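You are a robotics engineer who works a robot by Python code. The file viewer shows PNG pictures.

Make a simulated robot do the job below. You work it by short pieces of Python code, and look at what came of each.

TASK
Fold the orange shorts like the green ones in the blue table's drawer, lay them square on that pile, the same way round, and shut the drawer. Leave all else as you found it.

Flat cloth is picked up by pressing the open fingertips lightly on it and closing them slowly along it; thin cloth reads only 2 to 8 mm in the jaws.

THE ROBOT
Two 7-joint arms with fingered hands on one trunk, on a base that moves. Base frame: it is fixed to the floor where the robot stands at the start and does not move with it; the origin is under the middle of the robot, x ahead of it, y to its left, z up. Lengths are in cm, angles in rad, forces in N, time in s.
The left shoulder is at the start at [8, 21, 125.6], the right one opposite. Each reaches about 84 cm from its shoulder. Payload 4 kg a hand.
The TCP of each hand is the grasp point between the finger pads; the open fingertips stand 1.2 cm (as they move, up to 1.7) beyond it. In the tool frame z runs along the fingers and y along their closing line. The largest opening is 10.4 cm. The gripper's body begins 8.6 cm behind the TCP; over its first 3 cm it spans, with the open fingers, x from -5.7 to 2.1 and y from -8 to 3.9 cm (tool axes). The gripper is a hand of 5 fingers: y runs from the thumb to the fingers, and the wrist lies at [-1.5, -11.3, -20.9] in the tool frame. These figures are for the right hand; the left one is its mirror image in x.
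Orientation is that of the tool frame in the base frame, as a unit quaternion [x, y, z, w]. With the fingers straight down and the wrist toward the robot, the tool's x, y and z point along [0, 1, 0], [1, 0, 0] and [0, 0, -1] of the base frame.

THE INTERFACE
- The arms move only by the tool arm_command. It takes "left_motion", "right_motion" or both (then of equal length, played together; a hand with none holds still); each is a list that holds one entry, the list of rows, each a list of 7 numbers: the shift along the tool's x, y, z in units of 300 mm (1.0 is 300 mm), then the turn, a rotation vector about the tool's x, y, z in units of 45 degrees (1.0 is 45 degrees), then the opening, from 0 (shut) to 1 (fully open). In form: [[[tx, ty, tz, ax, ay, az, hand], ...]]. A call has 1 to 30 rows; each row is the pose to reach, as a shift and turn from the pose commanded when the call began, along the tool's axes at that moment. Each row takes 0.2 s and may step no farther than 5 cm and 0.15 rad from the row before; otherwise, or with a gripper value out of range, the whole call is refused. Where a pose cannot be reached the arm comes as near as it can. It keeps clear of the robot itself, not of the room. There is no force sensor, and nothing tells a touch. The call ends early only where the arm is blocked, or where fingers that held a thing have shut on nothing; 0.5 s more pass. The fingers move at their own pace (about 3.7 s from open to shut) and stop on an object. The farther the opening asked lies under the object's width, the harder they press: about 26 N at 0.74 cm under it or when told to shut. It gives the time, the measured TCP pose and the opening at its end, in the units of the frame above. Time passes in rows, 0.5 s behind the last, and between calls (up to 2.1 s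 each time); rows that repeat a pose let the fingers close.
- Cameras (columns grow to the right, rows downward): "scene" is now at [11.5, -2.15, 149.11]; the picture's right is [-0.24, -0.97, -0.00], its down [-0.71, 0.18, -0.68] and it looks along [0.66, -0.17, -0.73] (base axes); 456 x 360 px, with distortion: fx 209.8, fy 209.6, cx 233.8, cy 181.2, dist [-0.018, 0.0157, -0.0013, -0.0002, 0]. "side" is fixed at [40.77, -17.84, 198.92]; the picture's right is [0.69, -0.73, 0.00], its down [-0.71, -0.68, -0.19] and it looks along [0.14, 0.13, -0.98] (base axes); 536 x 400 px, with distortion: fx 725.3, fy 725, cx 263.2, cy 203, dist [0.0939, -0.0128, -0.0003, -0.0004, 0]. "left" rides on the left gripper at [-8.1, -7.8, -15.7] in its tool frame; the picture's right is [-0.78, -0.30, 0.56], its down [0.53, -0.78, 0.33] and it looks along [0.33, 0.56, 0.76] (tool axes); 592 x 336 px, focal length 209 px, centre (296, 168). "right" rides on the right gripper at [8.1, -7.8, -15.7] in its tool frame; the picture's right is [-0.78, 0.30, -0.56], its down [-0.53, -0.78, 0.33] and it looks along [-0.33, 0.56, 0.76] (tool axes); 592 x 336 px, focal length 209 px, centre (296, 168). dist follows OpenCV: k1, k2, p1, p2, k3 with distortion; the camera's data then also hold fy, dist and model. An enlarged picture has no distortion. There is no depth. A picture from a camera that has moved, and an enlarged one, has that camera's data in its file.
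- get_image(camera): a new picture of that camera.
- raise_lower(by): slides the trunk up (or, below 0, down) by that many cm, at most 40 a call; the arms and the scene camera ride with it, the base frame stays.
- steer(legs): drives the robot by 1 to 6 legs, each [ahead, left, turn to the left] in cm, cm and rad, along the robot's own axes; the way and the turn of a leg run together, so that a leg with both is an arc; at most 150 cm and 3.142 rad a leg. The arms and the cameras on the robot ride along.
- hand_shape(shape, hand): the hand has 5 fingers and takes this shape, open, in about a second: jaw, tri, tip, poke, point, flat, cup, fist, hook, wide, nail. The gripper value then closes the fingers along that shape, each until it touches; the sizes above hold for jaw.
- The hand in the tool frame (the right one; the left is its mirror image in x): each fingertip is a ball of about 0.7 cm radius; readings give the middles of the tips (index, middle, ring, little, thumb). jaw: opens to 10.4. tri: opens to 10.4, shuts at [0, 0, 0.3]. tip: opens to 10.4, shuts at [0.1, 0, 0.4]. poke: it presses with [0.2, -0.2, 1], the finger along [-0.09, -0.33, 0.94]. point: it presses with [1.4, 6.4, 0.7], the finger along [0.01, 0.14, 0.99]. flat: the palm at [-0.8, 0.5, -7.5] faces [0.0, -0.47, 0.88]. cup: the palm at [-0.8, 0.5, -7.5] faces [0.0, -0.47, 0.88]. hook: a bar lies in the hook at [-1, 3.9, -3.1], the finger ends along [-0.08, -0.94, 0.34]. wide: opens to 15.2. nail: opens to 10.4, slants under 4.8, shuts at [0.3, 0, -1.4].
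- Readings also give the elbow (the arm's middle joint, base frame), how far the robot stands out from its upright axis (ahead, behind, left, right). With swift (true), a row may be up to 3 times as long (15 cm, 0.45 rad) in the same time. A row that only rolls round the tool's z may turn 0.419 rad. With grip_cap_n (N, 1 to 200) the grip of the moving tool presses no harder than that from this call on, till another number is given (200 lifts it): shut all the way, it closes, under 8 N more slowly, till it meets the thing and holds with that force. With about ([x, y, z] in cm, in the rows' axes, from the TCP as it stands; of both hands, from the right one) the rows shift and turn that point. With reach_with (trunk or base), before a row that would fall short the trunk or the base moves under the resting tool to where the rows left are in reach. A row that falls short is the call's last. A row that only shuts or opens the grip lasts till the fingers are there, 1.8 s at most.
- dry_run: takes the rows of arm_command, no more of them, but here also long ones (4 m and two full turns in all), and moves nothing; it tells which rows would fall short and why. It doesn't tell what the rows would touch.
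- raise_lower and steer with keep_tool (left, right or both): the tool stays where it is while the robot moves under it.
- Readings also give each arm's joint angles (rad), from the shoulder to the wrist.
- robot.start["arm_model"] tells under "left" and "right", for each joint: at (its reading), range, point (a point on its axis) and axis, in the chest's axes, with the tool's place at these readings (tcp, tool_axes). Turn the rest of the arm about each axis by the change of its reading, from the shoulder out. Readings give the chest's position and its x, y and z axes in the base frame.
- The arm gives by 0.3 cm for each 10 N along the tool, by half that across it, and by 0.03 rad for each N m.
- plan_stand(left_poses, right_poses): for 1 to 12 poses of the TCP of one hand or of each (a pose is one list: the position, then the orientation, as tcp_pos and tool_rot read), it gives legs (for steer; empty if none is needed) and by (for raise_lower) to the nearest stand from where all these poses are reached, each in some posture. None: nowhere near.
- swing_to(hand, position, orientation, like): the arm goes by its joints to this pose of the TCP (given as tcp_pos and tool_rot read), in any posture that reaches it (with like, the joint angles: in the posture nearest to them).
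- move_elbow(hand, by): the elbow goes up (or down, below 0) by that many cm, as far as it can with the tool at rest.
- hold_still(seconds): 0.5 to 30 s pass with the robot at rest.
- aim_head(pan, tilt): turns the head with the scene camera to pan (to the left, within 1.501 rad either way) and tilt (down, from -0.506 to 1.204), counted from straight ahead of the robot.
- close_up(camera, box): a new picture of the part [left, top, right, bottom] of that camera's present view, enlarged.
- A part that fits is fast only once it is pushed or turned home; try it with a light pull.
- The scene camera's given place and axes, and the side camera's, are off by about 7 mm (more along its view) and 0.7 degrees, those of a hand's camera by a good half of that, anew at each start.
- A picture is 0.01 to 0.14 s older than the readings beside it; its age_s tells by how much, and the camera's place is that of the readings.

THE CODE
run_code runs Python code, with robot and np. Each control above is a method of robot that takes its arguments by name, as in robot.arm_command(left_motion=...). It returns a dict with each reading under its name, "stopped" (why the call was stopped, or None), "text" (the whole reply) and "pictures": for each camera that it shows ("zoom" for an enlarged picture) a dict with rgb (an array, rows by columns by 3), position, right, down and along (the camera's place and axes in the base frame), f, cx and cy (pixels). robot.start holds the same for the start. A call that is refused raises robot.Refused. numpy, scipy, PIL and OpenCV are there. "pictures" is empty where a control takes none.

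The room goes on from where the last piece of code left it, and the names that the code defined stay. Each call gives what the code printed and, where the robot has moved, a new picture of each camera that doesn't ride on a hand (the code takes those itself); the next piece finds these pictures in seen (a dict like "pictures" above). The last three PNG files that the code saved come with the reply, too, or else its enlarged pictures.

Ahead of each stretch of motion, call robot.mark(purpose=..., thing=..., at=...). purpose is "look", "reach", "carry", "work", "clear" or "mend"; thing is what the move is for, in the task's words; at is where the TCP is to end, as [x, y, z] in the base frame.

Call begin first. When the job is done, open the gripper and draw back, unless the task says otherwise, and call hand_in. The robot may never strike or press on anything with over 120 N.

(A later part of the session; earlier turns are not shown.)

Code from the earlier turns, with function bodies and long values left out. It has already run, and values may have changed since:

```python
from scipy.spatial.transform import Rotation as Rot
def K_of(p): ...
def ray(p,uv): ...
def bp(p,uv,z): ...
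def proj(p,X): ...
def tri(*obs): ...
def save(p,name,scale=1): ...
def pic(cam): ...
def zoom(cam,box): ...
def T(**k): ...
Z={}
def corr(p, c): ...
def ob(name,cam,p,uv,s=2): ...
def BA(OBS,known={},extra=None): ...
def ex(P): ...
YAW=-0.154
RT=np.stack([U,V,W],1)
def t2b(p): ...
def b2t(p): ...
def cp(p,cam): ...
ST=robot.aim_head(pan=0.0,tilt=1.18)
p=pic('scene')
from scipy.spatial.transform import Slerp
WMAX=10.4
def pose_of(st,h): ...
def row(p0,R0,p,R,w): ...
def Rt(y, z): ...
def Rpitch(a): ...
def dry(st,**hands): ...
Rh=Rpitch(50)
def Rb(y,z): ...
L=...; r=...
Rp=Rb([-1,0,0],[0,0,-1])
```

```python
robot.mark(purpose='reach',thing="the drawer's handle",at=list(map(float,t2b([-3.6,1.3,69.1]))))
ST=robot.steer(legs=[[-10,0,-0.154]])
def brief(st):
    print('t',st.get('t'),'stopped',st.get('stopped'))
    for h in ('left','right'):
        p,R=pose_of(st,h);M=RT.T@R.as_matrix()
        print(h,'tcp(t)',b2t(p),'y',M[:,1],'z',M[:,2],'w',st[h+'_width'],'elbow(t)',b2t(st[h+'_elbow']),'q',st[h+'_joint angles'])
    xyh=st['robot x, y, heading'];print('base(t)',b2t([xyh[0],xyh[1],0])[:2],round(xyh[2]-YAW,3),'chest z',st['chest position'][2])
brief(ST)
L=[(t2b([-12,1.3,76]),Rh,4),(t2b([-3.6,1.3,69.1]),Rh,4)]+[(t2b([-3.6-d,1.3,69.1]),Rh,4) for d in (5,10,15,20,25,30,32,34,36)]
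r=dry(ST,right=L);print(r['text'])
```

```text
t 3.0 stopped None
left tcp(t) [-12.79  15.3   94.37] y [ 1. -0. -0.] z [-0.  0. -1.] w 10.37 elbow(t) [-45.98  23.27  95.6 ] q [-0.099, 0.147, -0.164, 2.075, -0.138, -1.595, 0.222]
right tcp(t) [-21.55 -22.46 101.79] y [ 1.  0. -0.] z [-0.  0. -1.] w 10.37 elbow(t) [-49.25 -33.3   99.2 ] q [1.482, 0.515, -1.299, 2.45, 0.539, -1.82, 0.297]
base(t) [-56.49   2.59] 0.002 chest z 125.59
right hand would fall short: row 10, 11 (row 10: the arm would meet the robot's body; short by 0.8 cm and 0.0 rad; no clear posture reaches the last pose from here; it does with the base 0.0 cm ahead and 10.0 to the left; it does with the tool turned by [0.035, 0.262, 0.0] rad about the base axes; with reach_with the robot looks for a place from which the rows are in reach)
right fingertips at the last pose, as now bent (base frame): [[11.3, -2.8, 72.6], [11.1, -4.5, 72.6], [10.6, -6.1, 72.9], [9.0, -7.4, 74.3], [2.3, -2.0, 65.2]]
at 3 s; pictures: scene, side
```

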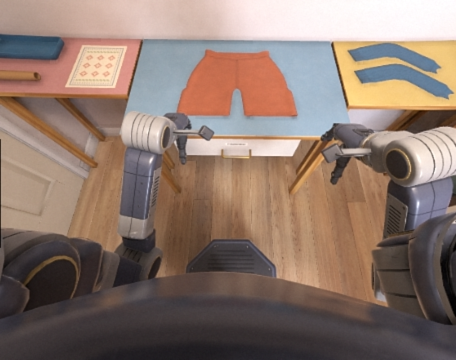

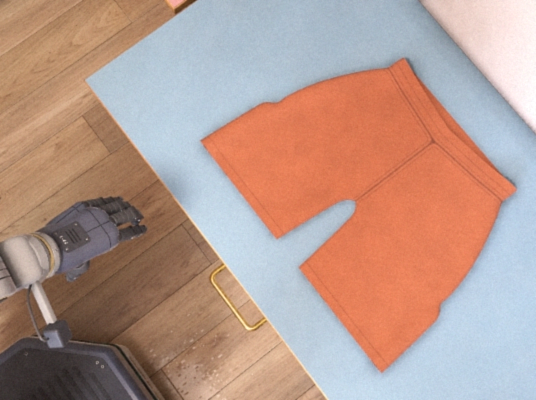

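```python
from scipy.interpolate import PchipInterpolator,CubicSpline
CMD={}
def sync(st,hands=('left','right')):
    for h in hands:
        p,R=pose_of(st,h);CMD[h]=[p,R,CMD[h][2] if h in CMD else WMAX]
sync(ST)
def ease(n,a=0.25,b=0.3):
    t=np.linspace(0,1,2001);v=np.ones_like(t)
    if a>0: v=np.minimum(v,np.sin(np.clip(t/a,0,1)*np.pi/2)+0.08)
    if b>0: v=np.minimum(v,np.sin(np.clip((1-t)/b,0,1)*np.pi/2)+0.08)
    s=np.r_[0,np.cumsum(v[1:]+v[:-1])];s/=s[-1]
    return np.interp(np.arange(1,n+1)/n,t,s)
def path(h,wps,n,a=0.25,b=0.3,start=None,knots=None):
    # wps: (p,R,w) in base frame; smooth curve through them, n rows
    s0=start or CMD[h]
    Ps=np.array([s0[0]]+[w[0] for w in wps]);Rs=Rot.concatenate([s0[1]]+[w[1] for w in wps]);Ws=[s0[2]]+[w[2] for w in wps]
    if knots is None:
        d=[max(np.linalg.norm(Ps[i+1]-Ps[i]),33*(Rs[i].inv()*Rs[i+1]).magnitude(),0.3) for i in range(len(wps))]
        k=np.r_[0,np.cumsum(d)];k/=k[-1]
    else: k=np.r_[0,knots]
    s=np.clip(ease(n,a,b),0,1)
    Pp=t2b(PchipInterpolator(k,b2t(Ps))(s));Rr=Slerp(k,Rs)(s);Ww=np.interp(s,k,Ws)
    return [(Pp[i],Rr[i],Ww[i]) for i in range(n)]
def steps(h,L):
    Q=[CMD[h]]+list(L)
    return max(np.linalg.norm(Q[i+1][0]-Q[i][0]) for i in range(len(L))),max((Q[i][1].inv()*Q[i+1][1]).magnitude() for i in range(len(L)))
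def mk(hands):
    return {h+'_motion':[[row(CMD[h][0],CMD[h][1],p,R,w) for p,R,w in L]] for h,L in hands.items()}
def dryc(**hands):
    for h,L in hands.items(): print(h,'max step',np.round(steps(h,L),3))
    r=robot.dry_run(**mk(hands));print('\n'.join(l for l in r['text'].split('\n') if 'fingertips at' not in l));return r
def go(opts={},quiet=False,**hands):
    global ST
    ST=robot.arm_command(**mk(hands),**opts)
    for h,L in hands.items():
        CMD[h]=list(L[-1])
        p,R=pose_of(ST,h)
        e=np.linalg.norm(p-CMD[h][0]);print(h,'err(t)',(p-CMD[h][0])@RT,round((R.inv()*CMD[h][1]).magnitude(),3))
        if ST['stopped']: CMD[h][0],CMD[h][1]=p,R
    if not quiet: brief(ST)
    if ST['stopped']: print(ST['text'])
    return ST
def mark(purpose,thing,pt): robot.mark(purpose=purpose,thing=thing,at=[round(float(x),1) for x in t2b(pt)])
BAR=np.array([-3.6,1.3,69.1]);zt=np.array([np.cos(np.radians(50)),0,-np.sin(np.radians(50))])
L=path('right',[(t2b([-16,-6,84]),Rpitch(60),4),(t2b(BAR-5*zt),Rh,3.8)],15)
r=dryc(right=L)
if 'right hand would fall short' not in r or r['right hand would fall short'] in (None,'no','none'):
    mark('reach',"the drawer's handle",BAR)
    go(right=L)
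    p=pic('right');save(p,'a.png',2);PR=p
```

```text
right max step [3.36 0.07]
every row is in reach
right err(t) [-0.02  0.06  0.14] 0.005
t 7.3 stopped None
left tcp(t) [-12.8   15.4   94.38] y [ 1. -0. -0.] z [-0. -0. -1.] w 10.37 elbow(t) [-45.98  23.27  95.6 ] q [-0.099, 0.147, -0.164, 2.077, -0.138, -1.595, 0.222]
right tcp(t) [-6.83  1.36 73.07] y [0.76 0.   0.65] z [ 0.65 -0.   -0.76] w 3.98 elbow(t) [-51.35 -14.5   96.  ] q [1.367, -0.18, -1.843, 0.955, -2.196, -0.637, 2.22]
base(t) [-56.47   2.59] 0.002 chest z 125.59
at 7 s; pictures: scene, side, a.png
```

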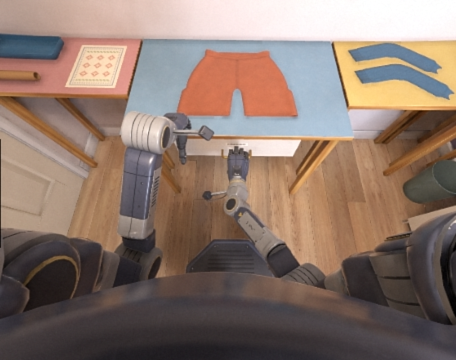

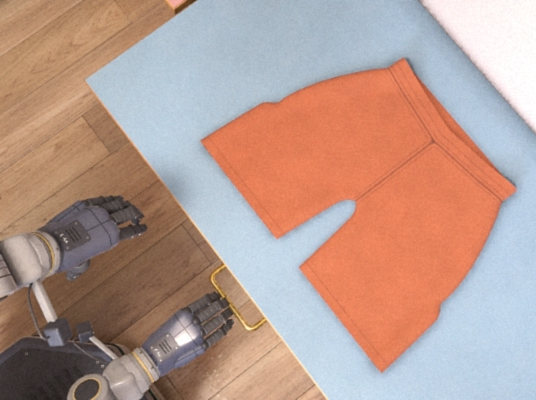

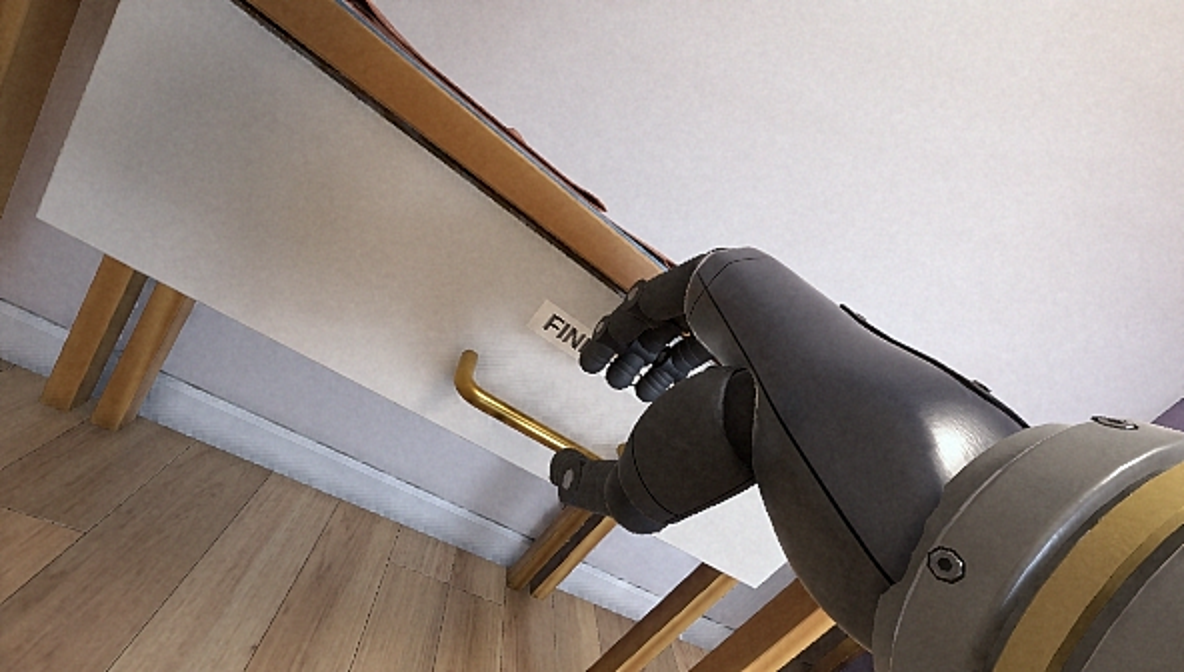

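```python
q=cp(PR,'right');print(b2t(q['position']))
for pt in [(0,6,69.13),(-3.6,4,69.13),(-3.6,0,69.13),(0,25.25,64.45),(0,-25.25,64.45),(0,4.5,74.62)]:
    print(pt,proj(q,t2b(pt))[0]*2,proj(PR,t2b(pt))[0]*2)
def bpu(p,uv,u):
    o,v=ray(p,uv);o=b2t(o);v=v@RT;return o+v*(u-o[0])/v[0]
for uv in [(469,357),(37,216),(755,588),(544,299),(335,0),(660,262),(250,0),(630,288),(230,0),(618,295)]: print(uv,bpu(q,np.array(uv)/2,0))
print(ST['right_fingertips'])
z1=zoom('right',[200,40,360,150]);save(z1,'a.png',2)
```

```text
[-22.48   9.56  79.73]
(0, 6, 69.13) [472.9 357.1] [472.71 360.08]
(-3.6, 4, 69.13) [498.08 407.3 ] [497.26 409.52]
(-3.6, 0, 69.13) [560.19 442.04] [558.38 443.73]
(0, 25.25, 64.45) [ 38.3  211.73] [ 48.78 218.43]
(0, -25.25, 64.45) [760.   585.79] [757.41 586.79]
(0, 4.5, 74.62) [550.58 298.26] [549.05 302.29]
(469, 357) [ 0.    6.18 69.01]
(37, 216) [-0.   25.24 64.23]
(755, 588) [  0.   -25.04  64.03]
(544, 299) [ 0.    4.77 74.37]
(335, 0) [ 0.   19.27 79.73]
(660, 262) [ 0.    0.82 79.94]
(250, 0) [-0.   21.72 77.61]
(630, 288) [ 0.    1.22 77.77]
(230, 0) [ 0.   22.28 77.12]
(618, 295) [ 0.    1.52 77.04]
[[0.55, 2.64, 0.44], [-1.13, 2.53, 0.31], [-2.72, 2.68, 0.02], [-4.15, 2.86, -1.2], [0.0, -2.66, 0.25]]
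at 7 s; pictures: a.png
```

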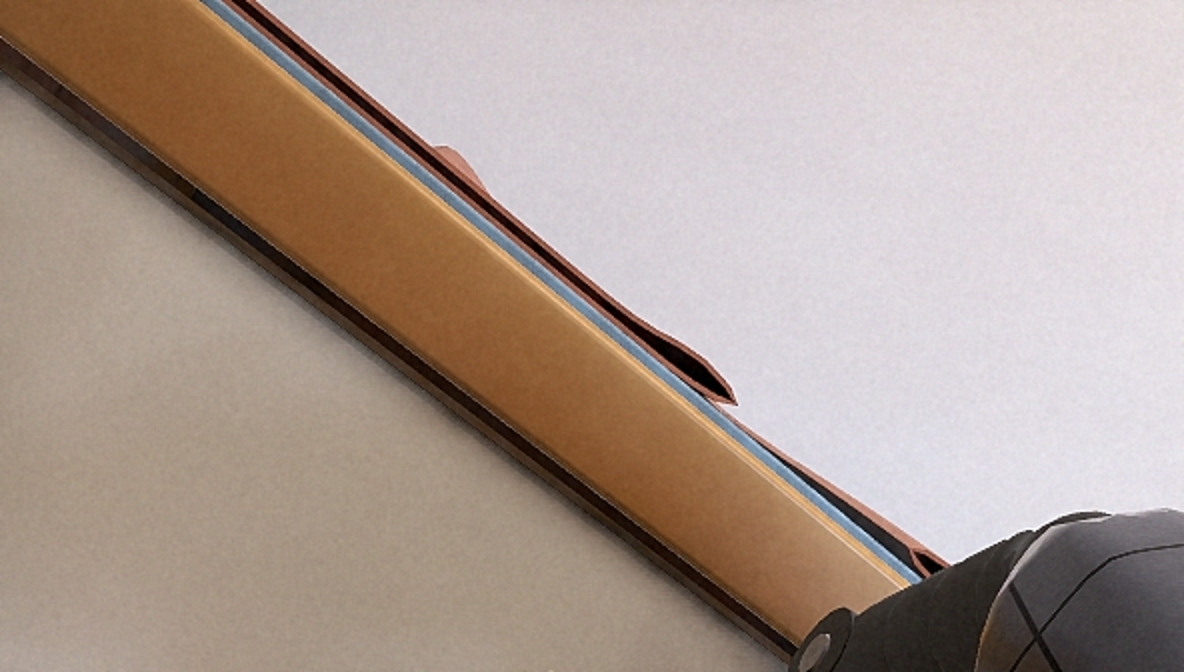

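```python
ZT=79.9
G=np.array([-3.6,1.3,69.05])+0.25*zt
L=path('right',[(t2b(G),Rh,3.4)],5)
L+=[(t2b(G),Rh,0.0)]*2
go(right=L)
print(ST['right_fingertips'])
p=pic('right');save(p,'a.png',2)
```

```text
right err(t) [-0.38  0.01  0.48] 0.005
t 8.8 stopped None
left tcp(t) [-12.81  15.41  94.39] y [ 1. -0. -0.] z [-0. -0. -1.] w 10.37 elbow(t) [-46.08  23.26  95.7 ] q [-0.099, 0.145, -0.164, 2.079, -0.138, -1.593, 0.223]
right tcp(t) [-3.82  1.31 69.34] y [0.76 0.   0.65] z [ 0.65 -0.   -0.76] w 3.55 elbow(t) [-47.56  -8.95  97.3 ] q [1.859, -0.356, -1.937, 0.628, -2.866, -0.649, 2.609]
base(t) [-56.47   2.59] 0.002 chest z 125.61
[[0.61, 2.37, 0.37], [-1.1, 2.41, 0.37], [-2.72, 2.5, 0.06], [-4.31, 2.74, -1.21], [0.0, -2.47, 0.27]]
at 9 s; pictures: scene, side, a.png
```

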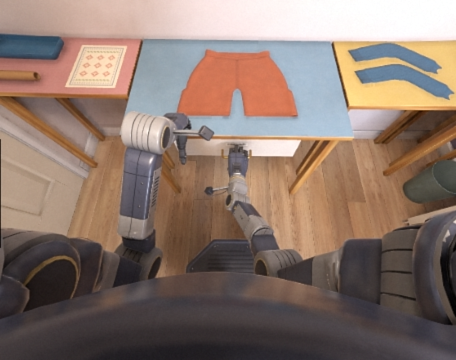

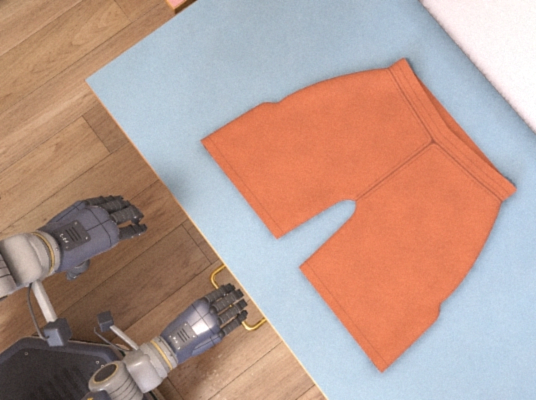

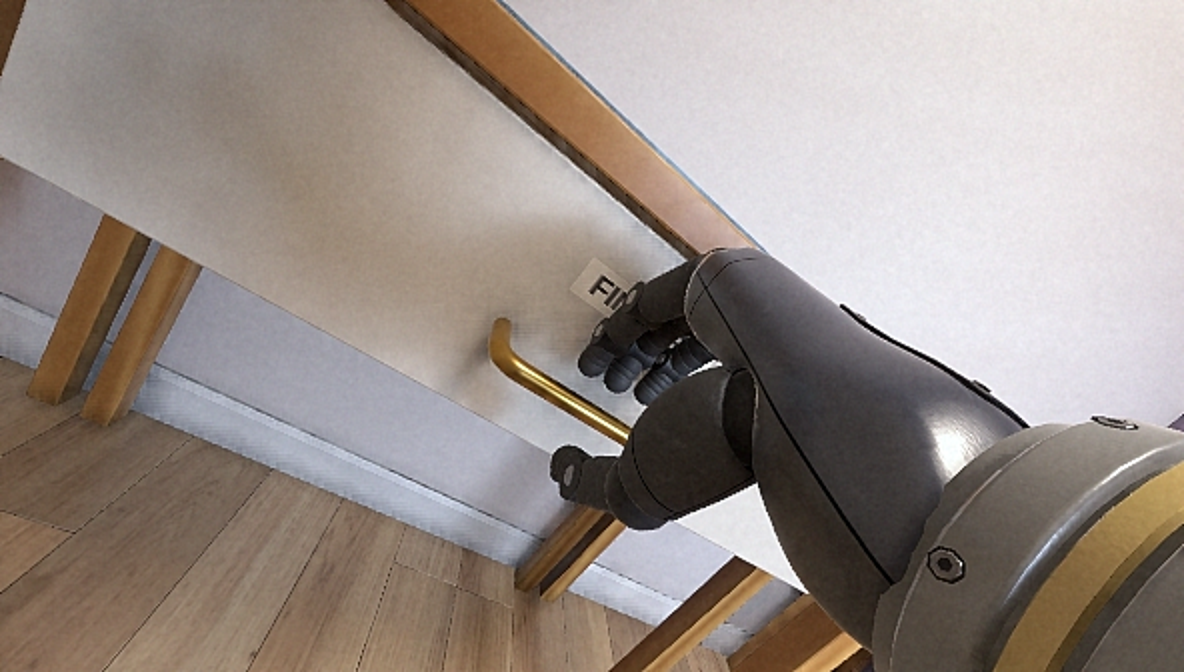

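```python
print(ST['text'])
r=robot.dry_run(right_motion=[[[0,0,0,0,0,0,0.3]]]);print(r['text'])
p0,R0=pose_of(ST,'right');print(p0+R0.apply(ST['right_fingertips']))
r=robot.dry_run(right_motion=[[[0,0,0.3/30,0,0,0,0.3],[0,0,0.6/30,0,0,0,0.3]]]);print(r['text'])
```

```text
t: 8.8
left_tcp_pos: [35.28, 7.14, 94.39]
left_tool_rot: [0.76, 0.65, -0.001, -0.001]
left_width: 10.37
left_shape: jaw
left_fingertips: [[-0.62, 5.85, 0.29], [1.19, 5.9, 0.37], [2.81, 5.97, -0.05], [4.31, 5.7, -1.95], [-0.03, -5.94, 0.22]]
left_joint angles: [-0.099, 0.145, -0.164, 2.079, -0.138, -1.593, 0.223]
left_elbow: [3.6, 20.0, 95.7]
right_tcp_pos: [42.0, -8.17, 69.34]
right_tool_rot: [0.713, 0.611, 0.222, 0.262]
right_width: 3.55
right_shape: jaw
right_fingertips: [[0.61, 2.37, 0.37], [-1.1, 2.41, 0.37], [-2.72, 2.5, 0.06], [-4.31, 2.74, -1.21], [0.0, -2.47, 0.27]]
right_joint angles: [1.859, -0.356, -1.937, 0.628, -2.866, -0.649, 2.609]
right_elbow: [-2.8, -11.6, 97.3]
right hand out of reach, approached as far as the arm can: row 5 (row 5: joint 1, 5 at its end (1 is at the shoulder); short by 0.5 cm and 0.0 rad)
right joints allow a turn about the tool's z of: [0.175, 0.0]
trunk travel left (down, up): [-63.1, 20.9]
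robot x, y, heading: [-9.83, 1.17, -0.152]
stands out: [56.0, 27.0, 28.0, 29.0]
chest position: [-9.72, 0.79, 125.61]
chest axes: [[0.9879, -0.1553, -0.0016], [0.1553, 0.9879, -0.0004], [0.0016, 0.0002, 1.0]]
head pan, tilt: [0.0, 1.182]
every row is in reach
right fingertips at the last pose, as now bent (base frame): [[44.2, -7.9, 70.5], [43.9, -9.6, 70.5], [43.5, -11.2, 70.9], [42.6, -12.6, 71.9], [40.3, -7.9, 67.5]]
[[ 44.12  -7.88  70.58]
 [ 43.89  -9.57  70.62]
 [ 43.51 -11.15  70.92]
 [ 42.63 -12.62  72.05]
 [ 40.31  -7.91  67.54]]
right hand would fall short: row 2 (row 2: joint 1, 5 at its end (1 is at the shoulder); short by 0.6 cm and 0.0 rad; another posture of the arm reaches the last pose; with reach_with the robot looks for a place from which the rows are in reach)
right fingertips at the last pose, as now bent (base frame): [[44.6, -8.0, 70.1], [44.3, -9.7, 70.1], [43.9, -11.2, 70.4], [43.0, -12.7, 71.5], [40.7, -8.0, 67.0]]
at 9 s; pictures: scene, side
```

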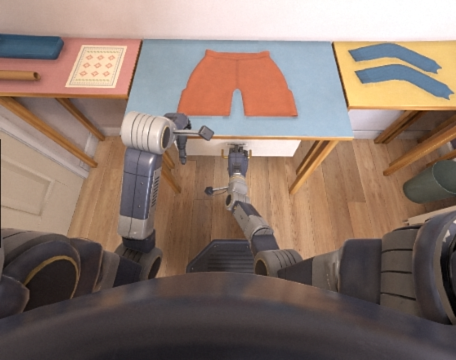

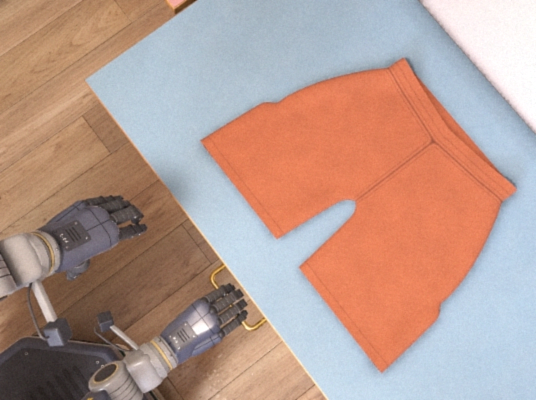

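```python
AM=robot.start['arm_model']
def fk(h,q):
    m=AM[h];pts=np.array(m['point'],float);ax=np.array(m['axis'],float);ax/=np.linalg.norm(ax,axis=1)[:,None]
    R=np.eye(3);t=np.zeros(3);Pj=[];Aj=[]
    for i in range(7):
        Pj.append(R@pts[i]+t);Aj.append(R@ax[i])
        Ri=Rot.from_rotvec(ax[i]*(q[i]-m['at'][i])).as_matrix()
        t=R@(pts[i]-Ri@pts[i])+t;R=R@Ri
    return R@np.array(m['tcp'])+t,R@np.array(m['tool_axes']).T,np.array(Pj),np.array(Aj)
def chest(st): return np.array(st['chest position']),np.array(st['chest axes']).T
c0,Rc=chest(ST);pp,RR,Pj,_=fk('right',ST['right_joint angles']);print(c0+Rc@pp,ST['right_tcp_pos'])
sync(ST,['right']);CMD['right'][2]=3.4
for a in (54,57):
    Rh2=Rpitch(a);zt2=np.array([np.cos(np.radians(a)),0,-np.sin(np.radians(a))])
    G=np.array([-3.6,1.3,69.05])+0.25*zt2
    L=path('right',[(t2b(G),Rh2,2.6)],3)
    L+=[(t2b(G-[d,0,0]),Rh2,0) for d in np.arange(0,34,2.)]
    dryc(right=L)
```

```text
[41.85 -8.12 69.34] [42.0, -8.17, 69.34]
right max step [2.   0.03]
right hand would fall short: row 20 (row 20: the arm would meet the robot's body; short by 1.0 cm and 0.0 rad; another posture of the arm reaches the last pose; with reach_with the robot looks for a place from which the rows are in reach)
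right max step [2.   0.05]
right hand would fall short: row 20 (row 20: the arm would meet the robot's body; short by 1.6 cm and 0.0 rad; another posture of the arm reaches the last pose; with reach_with the robot looks for a place from which the rows are in reach)
at 9 s; pictures: scene, side
```

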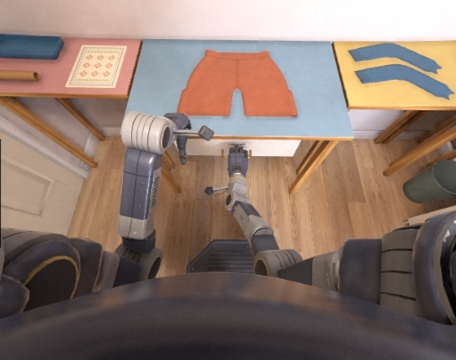

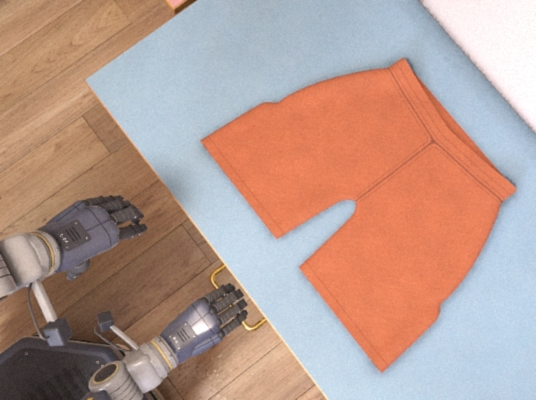

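```python
a=54;Rh2=Rpitch(a);zt2=np.array([np.cos(np.radians(a)),0,-np.sin(np.radians(a))])
G=np.array([-3.6,1.3,69.05])+0.25*zt2
L=path('right',[(t2b(G),Rh2,2.6)],2)+[(t2b(G),Rh2,0.0)]
go(right=L)
print(ST['right_fingertips'])
p=pic('right');save(p,'a.png',2)
```

```text
right err(t) [ 0.07 -0.15 -0.33] 0.009
t 11.1 stopped None
left tcp(t) [-12.73  15.4   94.36] y [ 1. -0. -0.] z [-0. -0. -1.] w 10.37 elbow(t) [-46.08  23.26  95.6 ] q [-0.099, 0.145, -0.166, 2.08, -0.138, -1.595, 0.223]
right tcp(t) [-3.39  1.15 68.52] y [0.81 0.01 0.58] z [ 0.58 -0.   -0.81] w 0.12 elbow(t) [-47.42  -8.53  97.4 ] q [1.862, -0.37, -1.904, 0.668, -2.836, -0.532, 2.552]
base(t) [-56.47   2.59] 0.002 chest z 125.6
[[1.37, 0.46, 0.26], [-0.89, 0.43, 0.36], [-2.71, 0.84, -0.07], [-4.16, 0.6, -1.26], [0.08, -0.69, 0.26]]
at 11 s; pictures: scene, side, a.png
```

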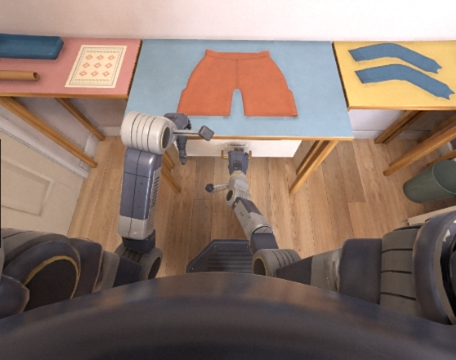

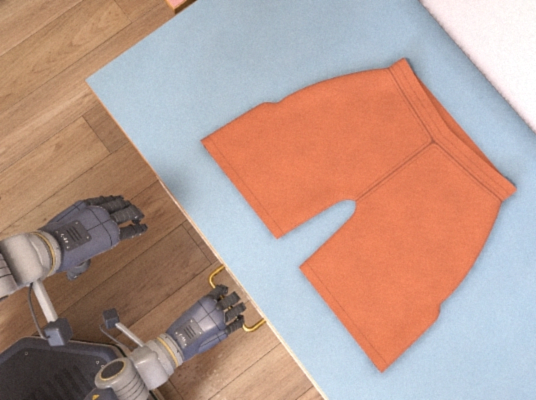

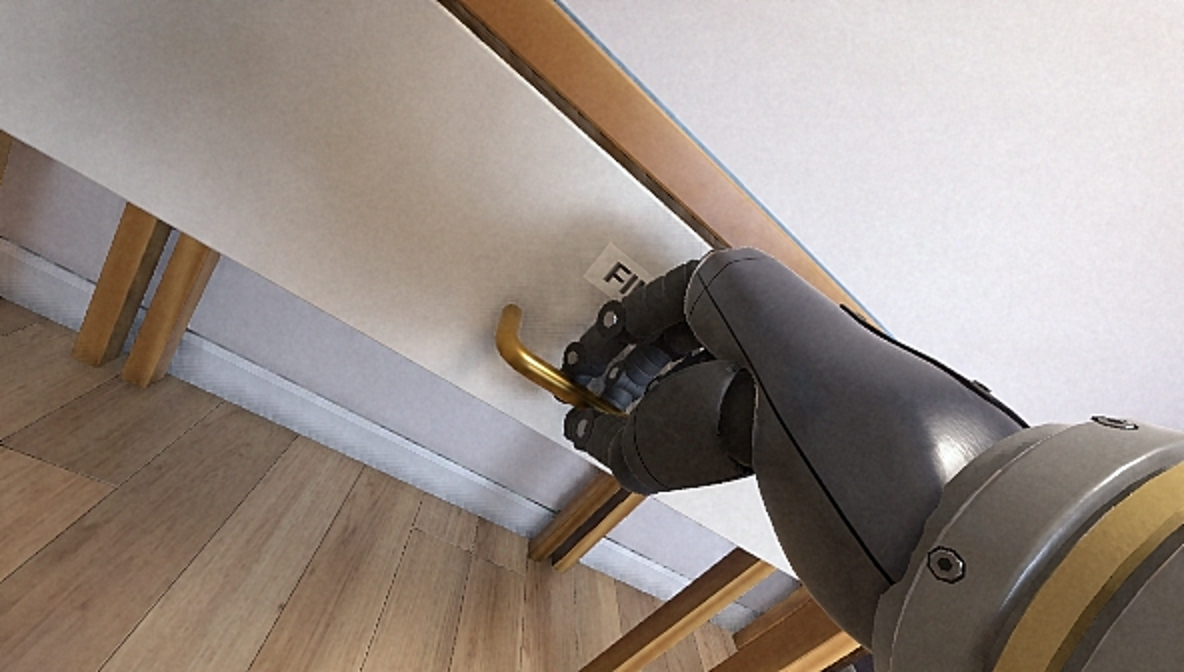

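```python
G2=G+[-24,0,0]
mark('work',"the blue table's drawer",G2)
L=path('right',[(t2b(G2),Rh2,0)],14)
go(right=L)
print(ST['right_fingertips'])
save(pic('right'),'a.png',2);save(pic('left'),'b.png',2);save(zoom('scene',[165,110,315,230]),'c.png',2)
```

```text
right err(t) [ 0.19 -0.15 -0.33] 0.014
t 14.4 stopped None
left tcp(t) [-12.76  15.44  94.34] y [ 1. -0. -0.] z [-0. -0. -1.] w 10.37 elbow(t) [-45.98  23.26  95.6 ] q [-0.099, 0.147, -0.164, 2.077, -0.138, -1.597, 0.222]
right tcp(t) [-27.26   1.15  68.52] y [0.81 0.01 0.58] z [ 0.58 -0.01 -0.81] w 0.0 elbow(t) [-63.04 -17.43  99.2 ] q [0.194, -0.456, -0.813, 1.037, -2.318, -0.908, 2.351]
base(t) [-56.47   2.59] 0.002 chest z 125.57
[[0.5, 0.48, 0.31], [-1.05, 0.39, 0.43], [-2.68, 0.84, -0.04], [-4.07, 0.77, -1.25], [0.18, -0.69, 0.19]]
at 14 s; pictures: scene, side, a.png, b.png, c.png
```

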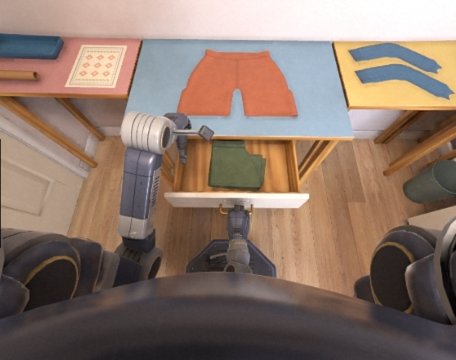

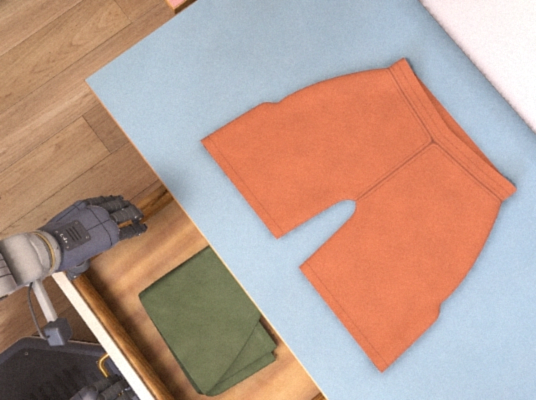

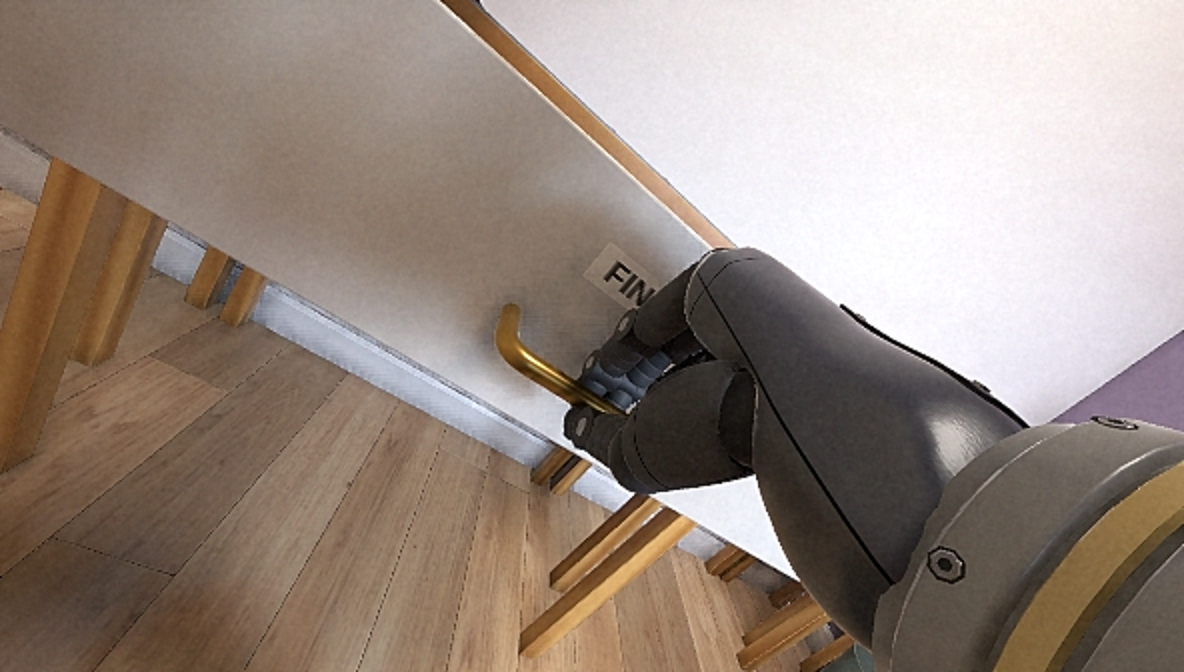

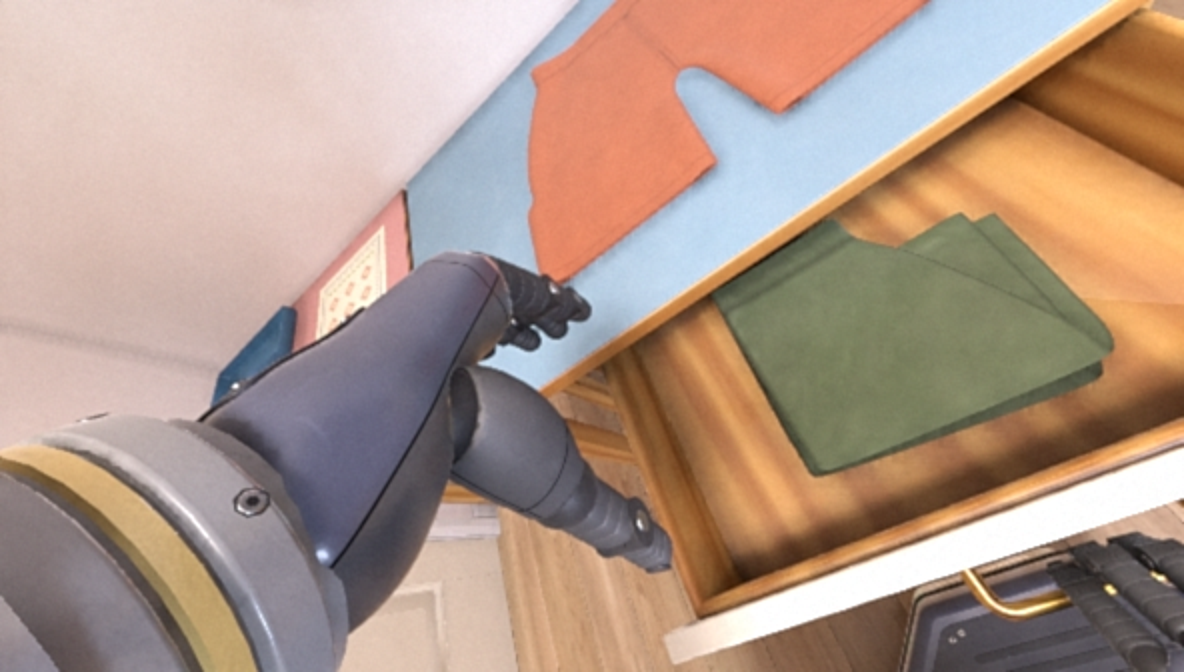

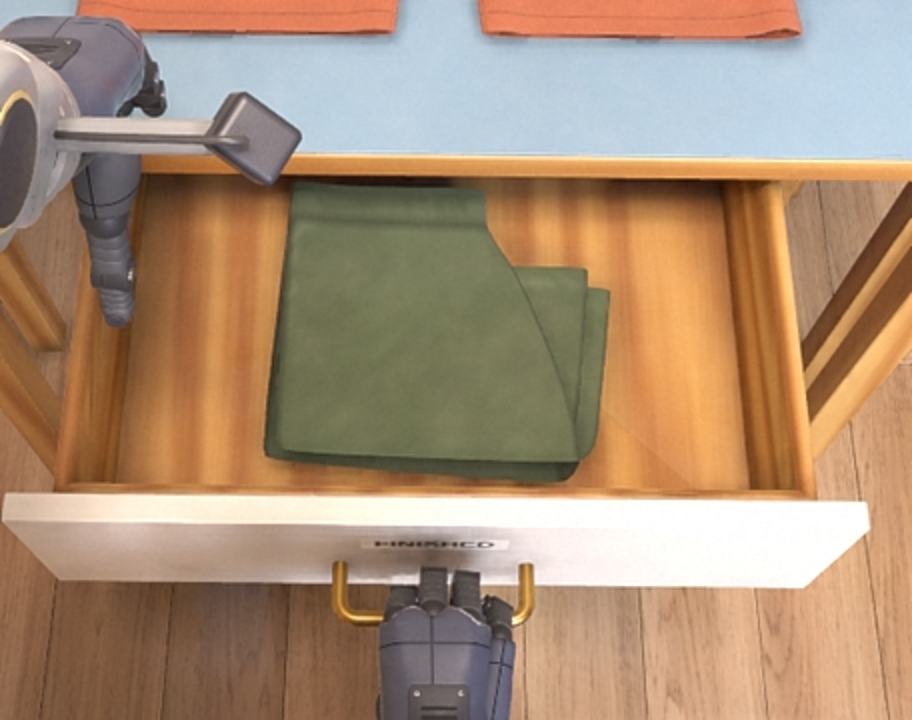

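```python
Z['g_left']=zoom('left',[340,90,580,250]);save(Z['g_left'],'a.png',2)
Z['g_side']=zoom('side',[110,235,320,400]);save(Z['g_side'],'b.png',2)
Z['g_scene']=zoom('scene',[199,133,275,195]);save(Z['g_scene'],'c.png',2)
```

```text
at 14 s; pictures: a.png, b.png, c.png
```

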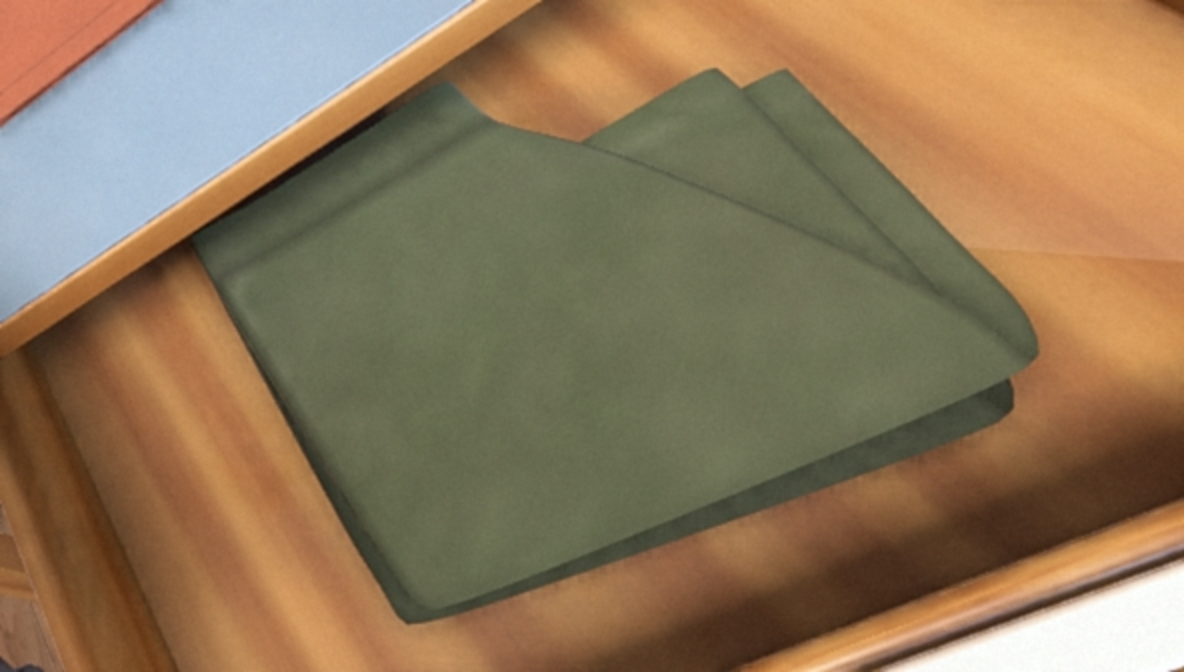

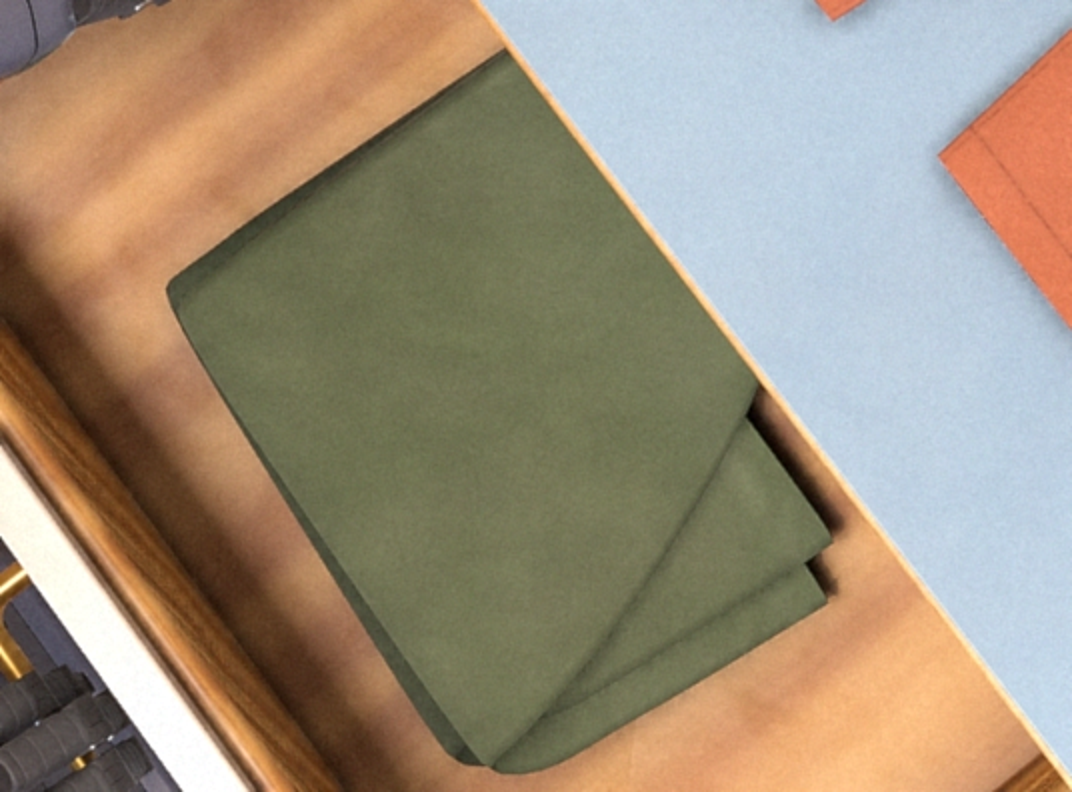

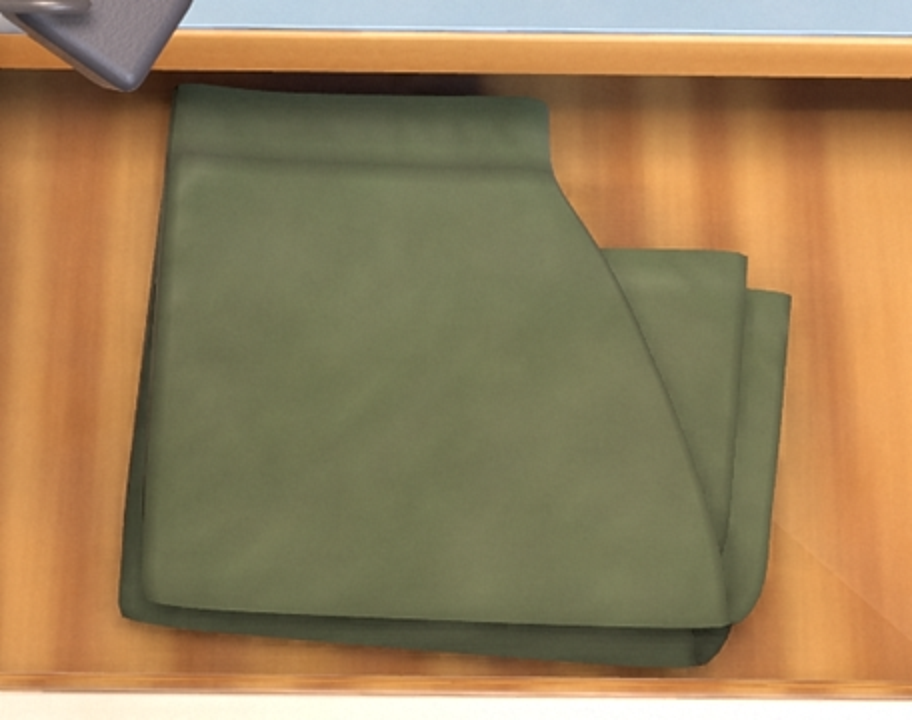

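```python
def TT(**k):
    X,res=tri(*[(cp(Z['g_'+c],c),np.array(v)/2) for c,v in k.items()]);return b2t(X),res
g=dict(waistR=dict(left=(447,83),scene=(545,101)),notch=dict(left=(494,121),scene=(553,175)),
up_far=dict(left=(716,68),side=(831,541),scene=(746,256)),low_far=dict(left=(787,69),side=(828,602),scene=(791,296)),
topFR=dict(left=(1030,362),side=(490,766),scene=(728,626)),topFL=dict(left=(425,608),side=(178,310),scene=(150,600)),
botFL=dict(left=(405,622),side=(167,290),scene=(121,613)),botFR=dict(left=(1013,410),side=(455,759),scene=(706,664)),
cross=dict(left=(583,143),side=(749,418),scene=(600,248)))
for k,v in g.items(): print(k,*TT(**v))
print(b2t(bp(cp(Z['g_scene'],'scene'),(177/2,86/2),68)))
pl=pic('left');pc=zoom('scene',[165,110,315,230]);ps=pic('side')
print('floor front-left corner',[ (b2t(x) if i==0 else x) for i,x in enumerate(tri((cp(pl,'left'),(742/2,580/2)),(cp(pc,'scene'),(116/2,486/2))))])
for uv in [(1015,97),(1183,188),(640,350),(742,580)]:
    print([b2t(bp(cp(pl,'left'),np.array(uv)/2,z)) for z in (65,66,67)])
for uv in [(722,185),(750,488),(145,178),(116,484)]:
    print([b2t(bp(cp(pc,'scene'),np.array(uv)/2,z)) for z in (65,66,67)])
```

```text
waistR [ 4.67 -3.44 68.23] [0.06, 0.06]
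notch [ 1.59 -3.72 68.07] [0.01, 0.01]
up_far [ -1.64 -10.93  67.77] [0.04, 0.03, 0.06]
low_far [ -3.07 -12.6   67.35] [0.04, 0.04, 0.07]
topFR [-16.33  -9.69  67.9 ] [0.09, 0.03, 0.12]
topFL [-15.61  10.52  67.87] [0.02, 0.05, 0.06]
botFL [-15.62  11.61  66.58] [0.02, 0.1, 0.12]
botFR [-17.31  -8.84  66.69] [0.04, 0.11, 0.09]
cross [-1.34 -5.58 67.66] [0.14, 0.06, 0.13]
[ 5.38 10.57 68.  ]
floor front-left corner [array([-20.84,  19.47,  74.3 ]), [0.3, 0.3]]
[array([  6.88, -22.35,  65.  ]), array([  6.27, -21.69,  66.  ]), array([  5.66, -21.03,  67.  ])]
[array([ -7.92, -22.27,  65.  ]), array([ -8.2 , -21.61,  66.  ]), array([ -8.48, -20.95,  67.  ])]
[array([ 6.  , 21.89, 65.  ]), array([ 5.41, 21.58, 66.  ]), array([ 4.82, 21.26, 67.  ])]
[array([-20.94,  22.17,  65.  ]), array([-20.94,  21.85,  66.  ]), array([-20.93,  21.52,  67.  ])]
[array([  7.48, -22.02,  65.  ]), array([  6.83, -21.73,  66.  ]), array([  6.17, -21.45,  67.  ])]
[array([-17.21, -21.88,  65.  ]), array([-17.56, -21.59,  66.  ]), array([-17.92, -21.31,  67.  ])]
[array([ 7.59, 22.35, 65.  ]), array([ 6.94, 22.1 , 66.  ]), array([ 6.28, 21.84, 67.  ])]
[array([-17.34,  22.12,  65.  ]), array([-17.69,  21.87,  66.  ]), array([-18.04,  21.62,  67.  ])]
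at 14 s; pictures: 049_zoom.png
```

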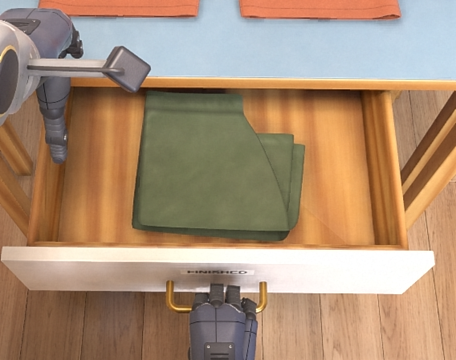

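```python
G3=G+[-31,0,0]
L=path('right',[(t2b(G3),Rh2,0)],9,a=0.2,b=0.5)
r=dryc(right=L)
if 'fall short' not in r['text']:
    mark('work',"the blue table's drawer",G3)
    go(right=L)
    print(ST['right_fingertips'])
    save(pic('right'),'a.png',2);save(pic('left'),'b.png',2);save(zoom('scene',[165,120,315,240]),'c.png',2)
```

```text
right max step [0.98 0.  ]
every row is in reach
right err(t) [ 0.33 -0.15 -0.32] 0.016
t 16.5 stopped None
left tcp(t) [-12.75  15.44  94.35] y [ 1. -0. -0.] z [-0. -0. -1.] w 10.37 elbow(t) [-45.98  23.26  95.6 ] q [-0.099, 0.148, -0.164, 2.077, -0.138, -1.597, 0.222]
right tcp(t) [-34.12   1.15  68.53] y [0.81 0.01 0.58] z [ 0.58 -0.01 -0.81] w 0.04 elbow(t) [-65.73 -18.34 100.9 ] q [0.113, -0.56, -0.803, 1.005, -2.356, -1.052, 2.398]
base(t) [-56.47   2.59] 0.002 chest z 125.56
[[0.63, 0.5, 0.33], [-1.08, 0.52, 0.34], [-2.66, 0.77, -0.01], [-4.18, 0.64, -1.08], [0.1, -0.7, 0.16]]
at 16 s; pictures: scene, side, a.png, b.png, c.png
```

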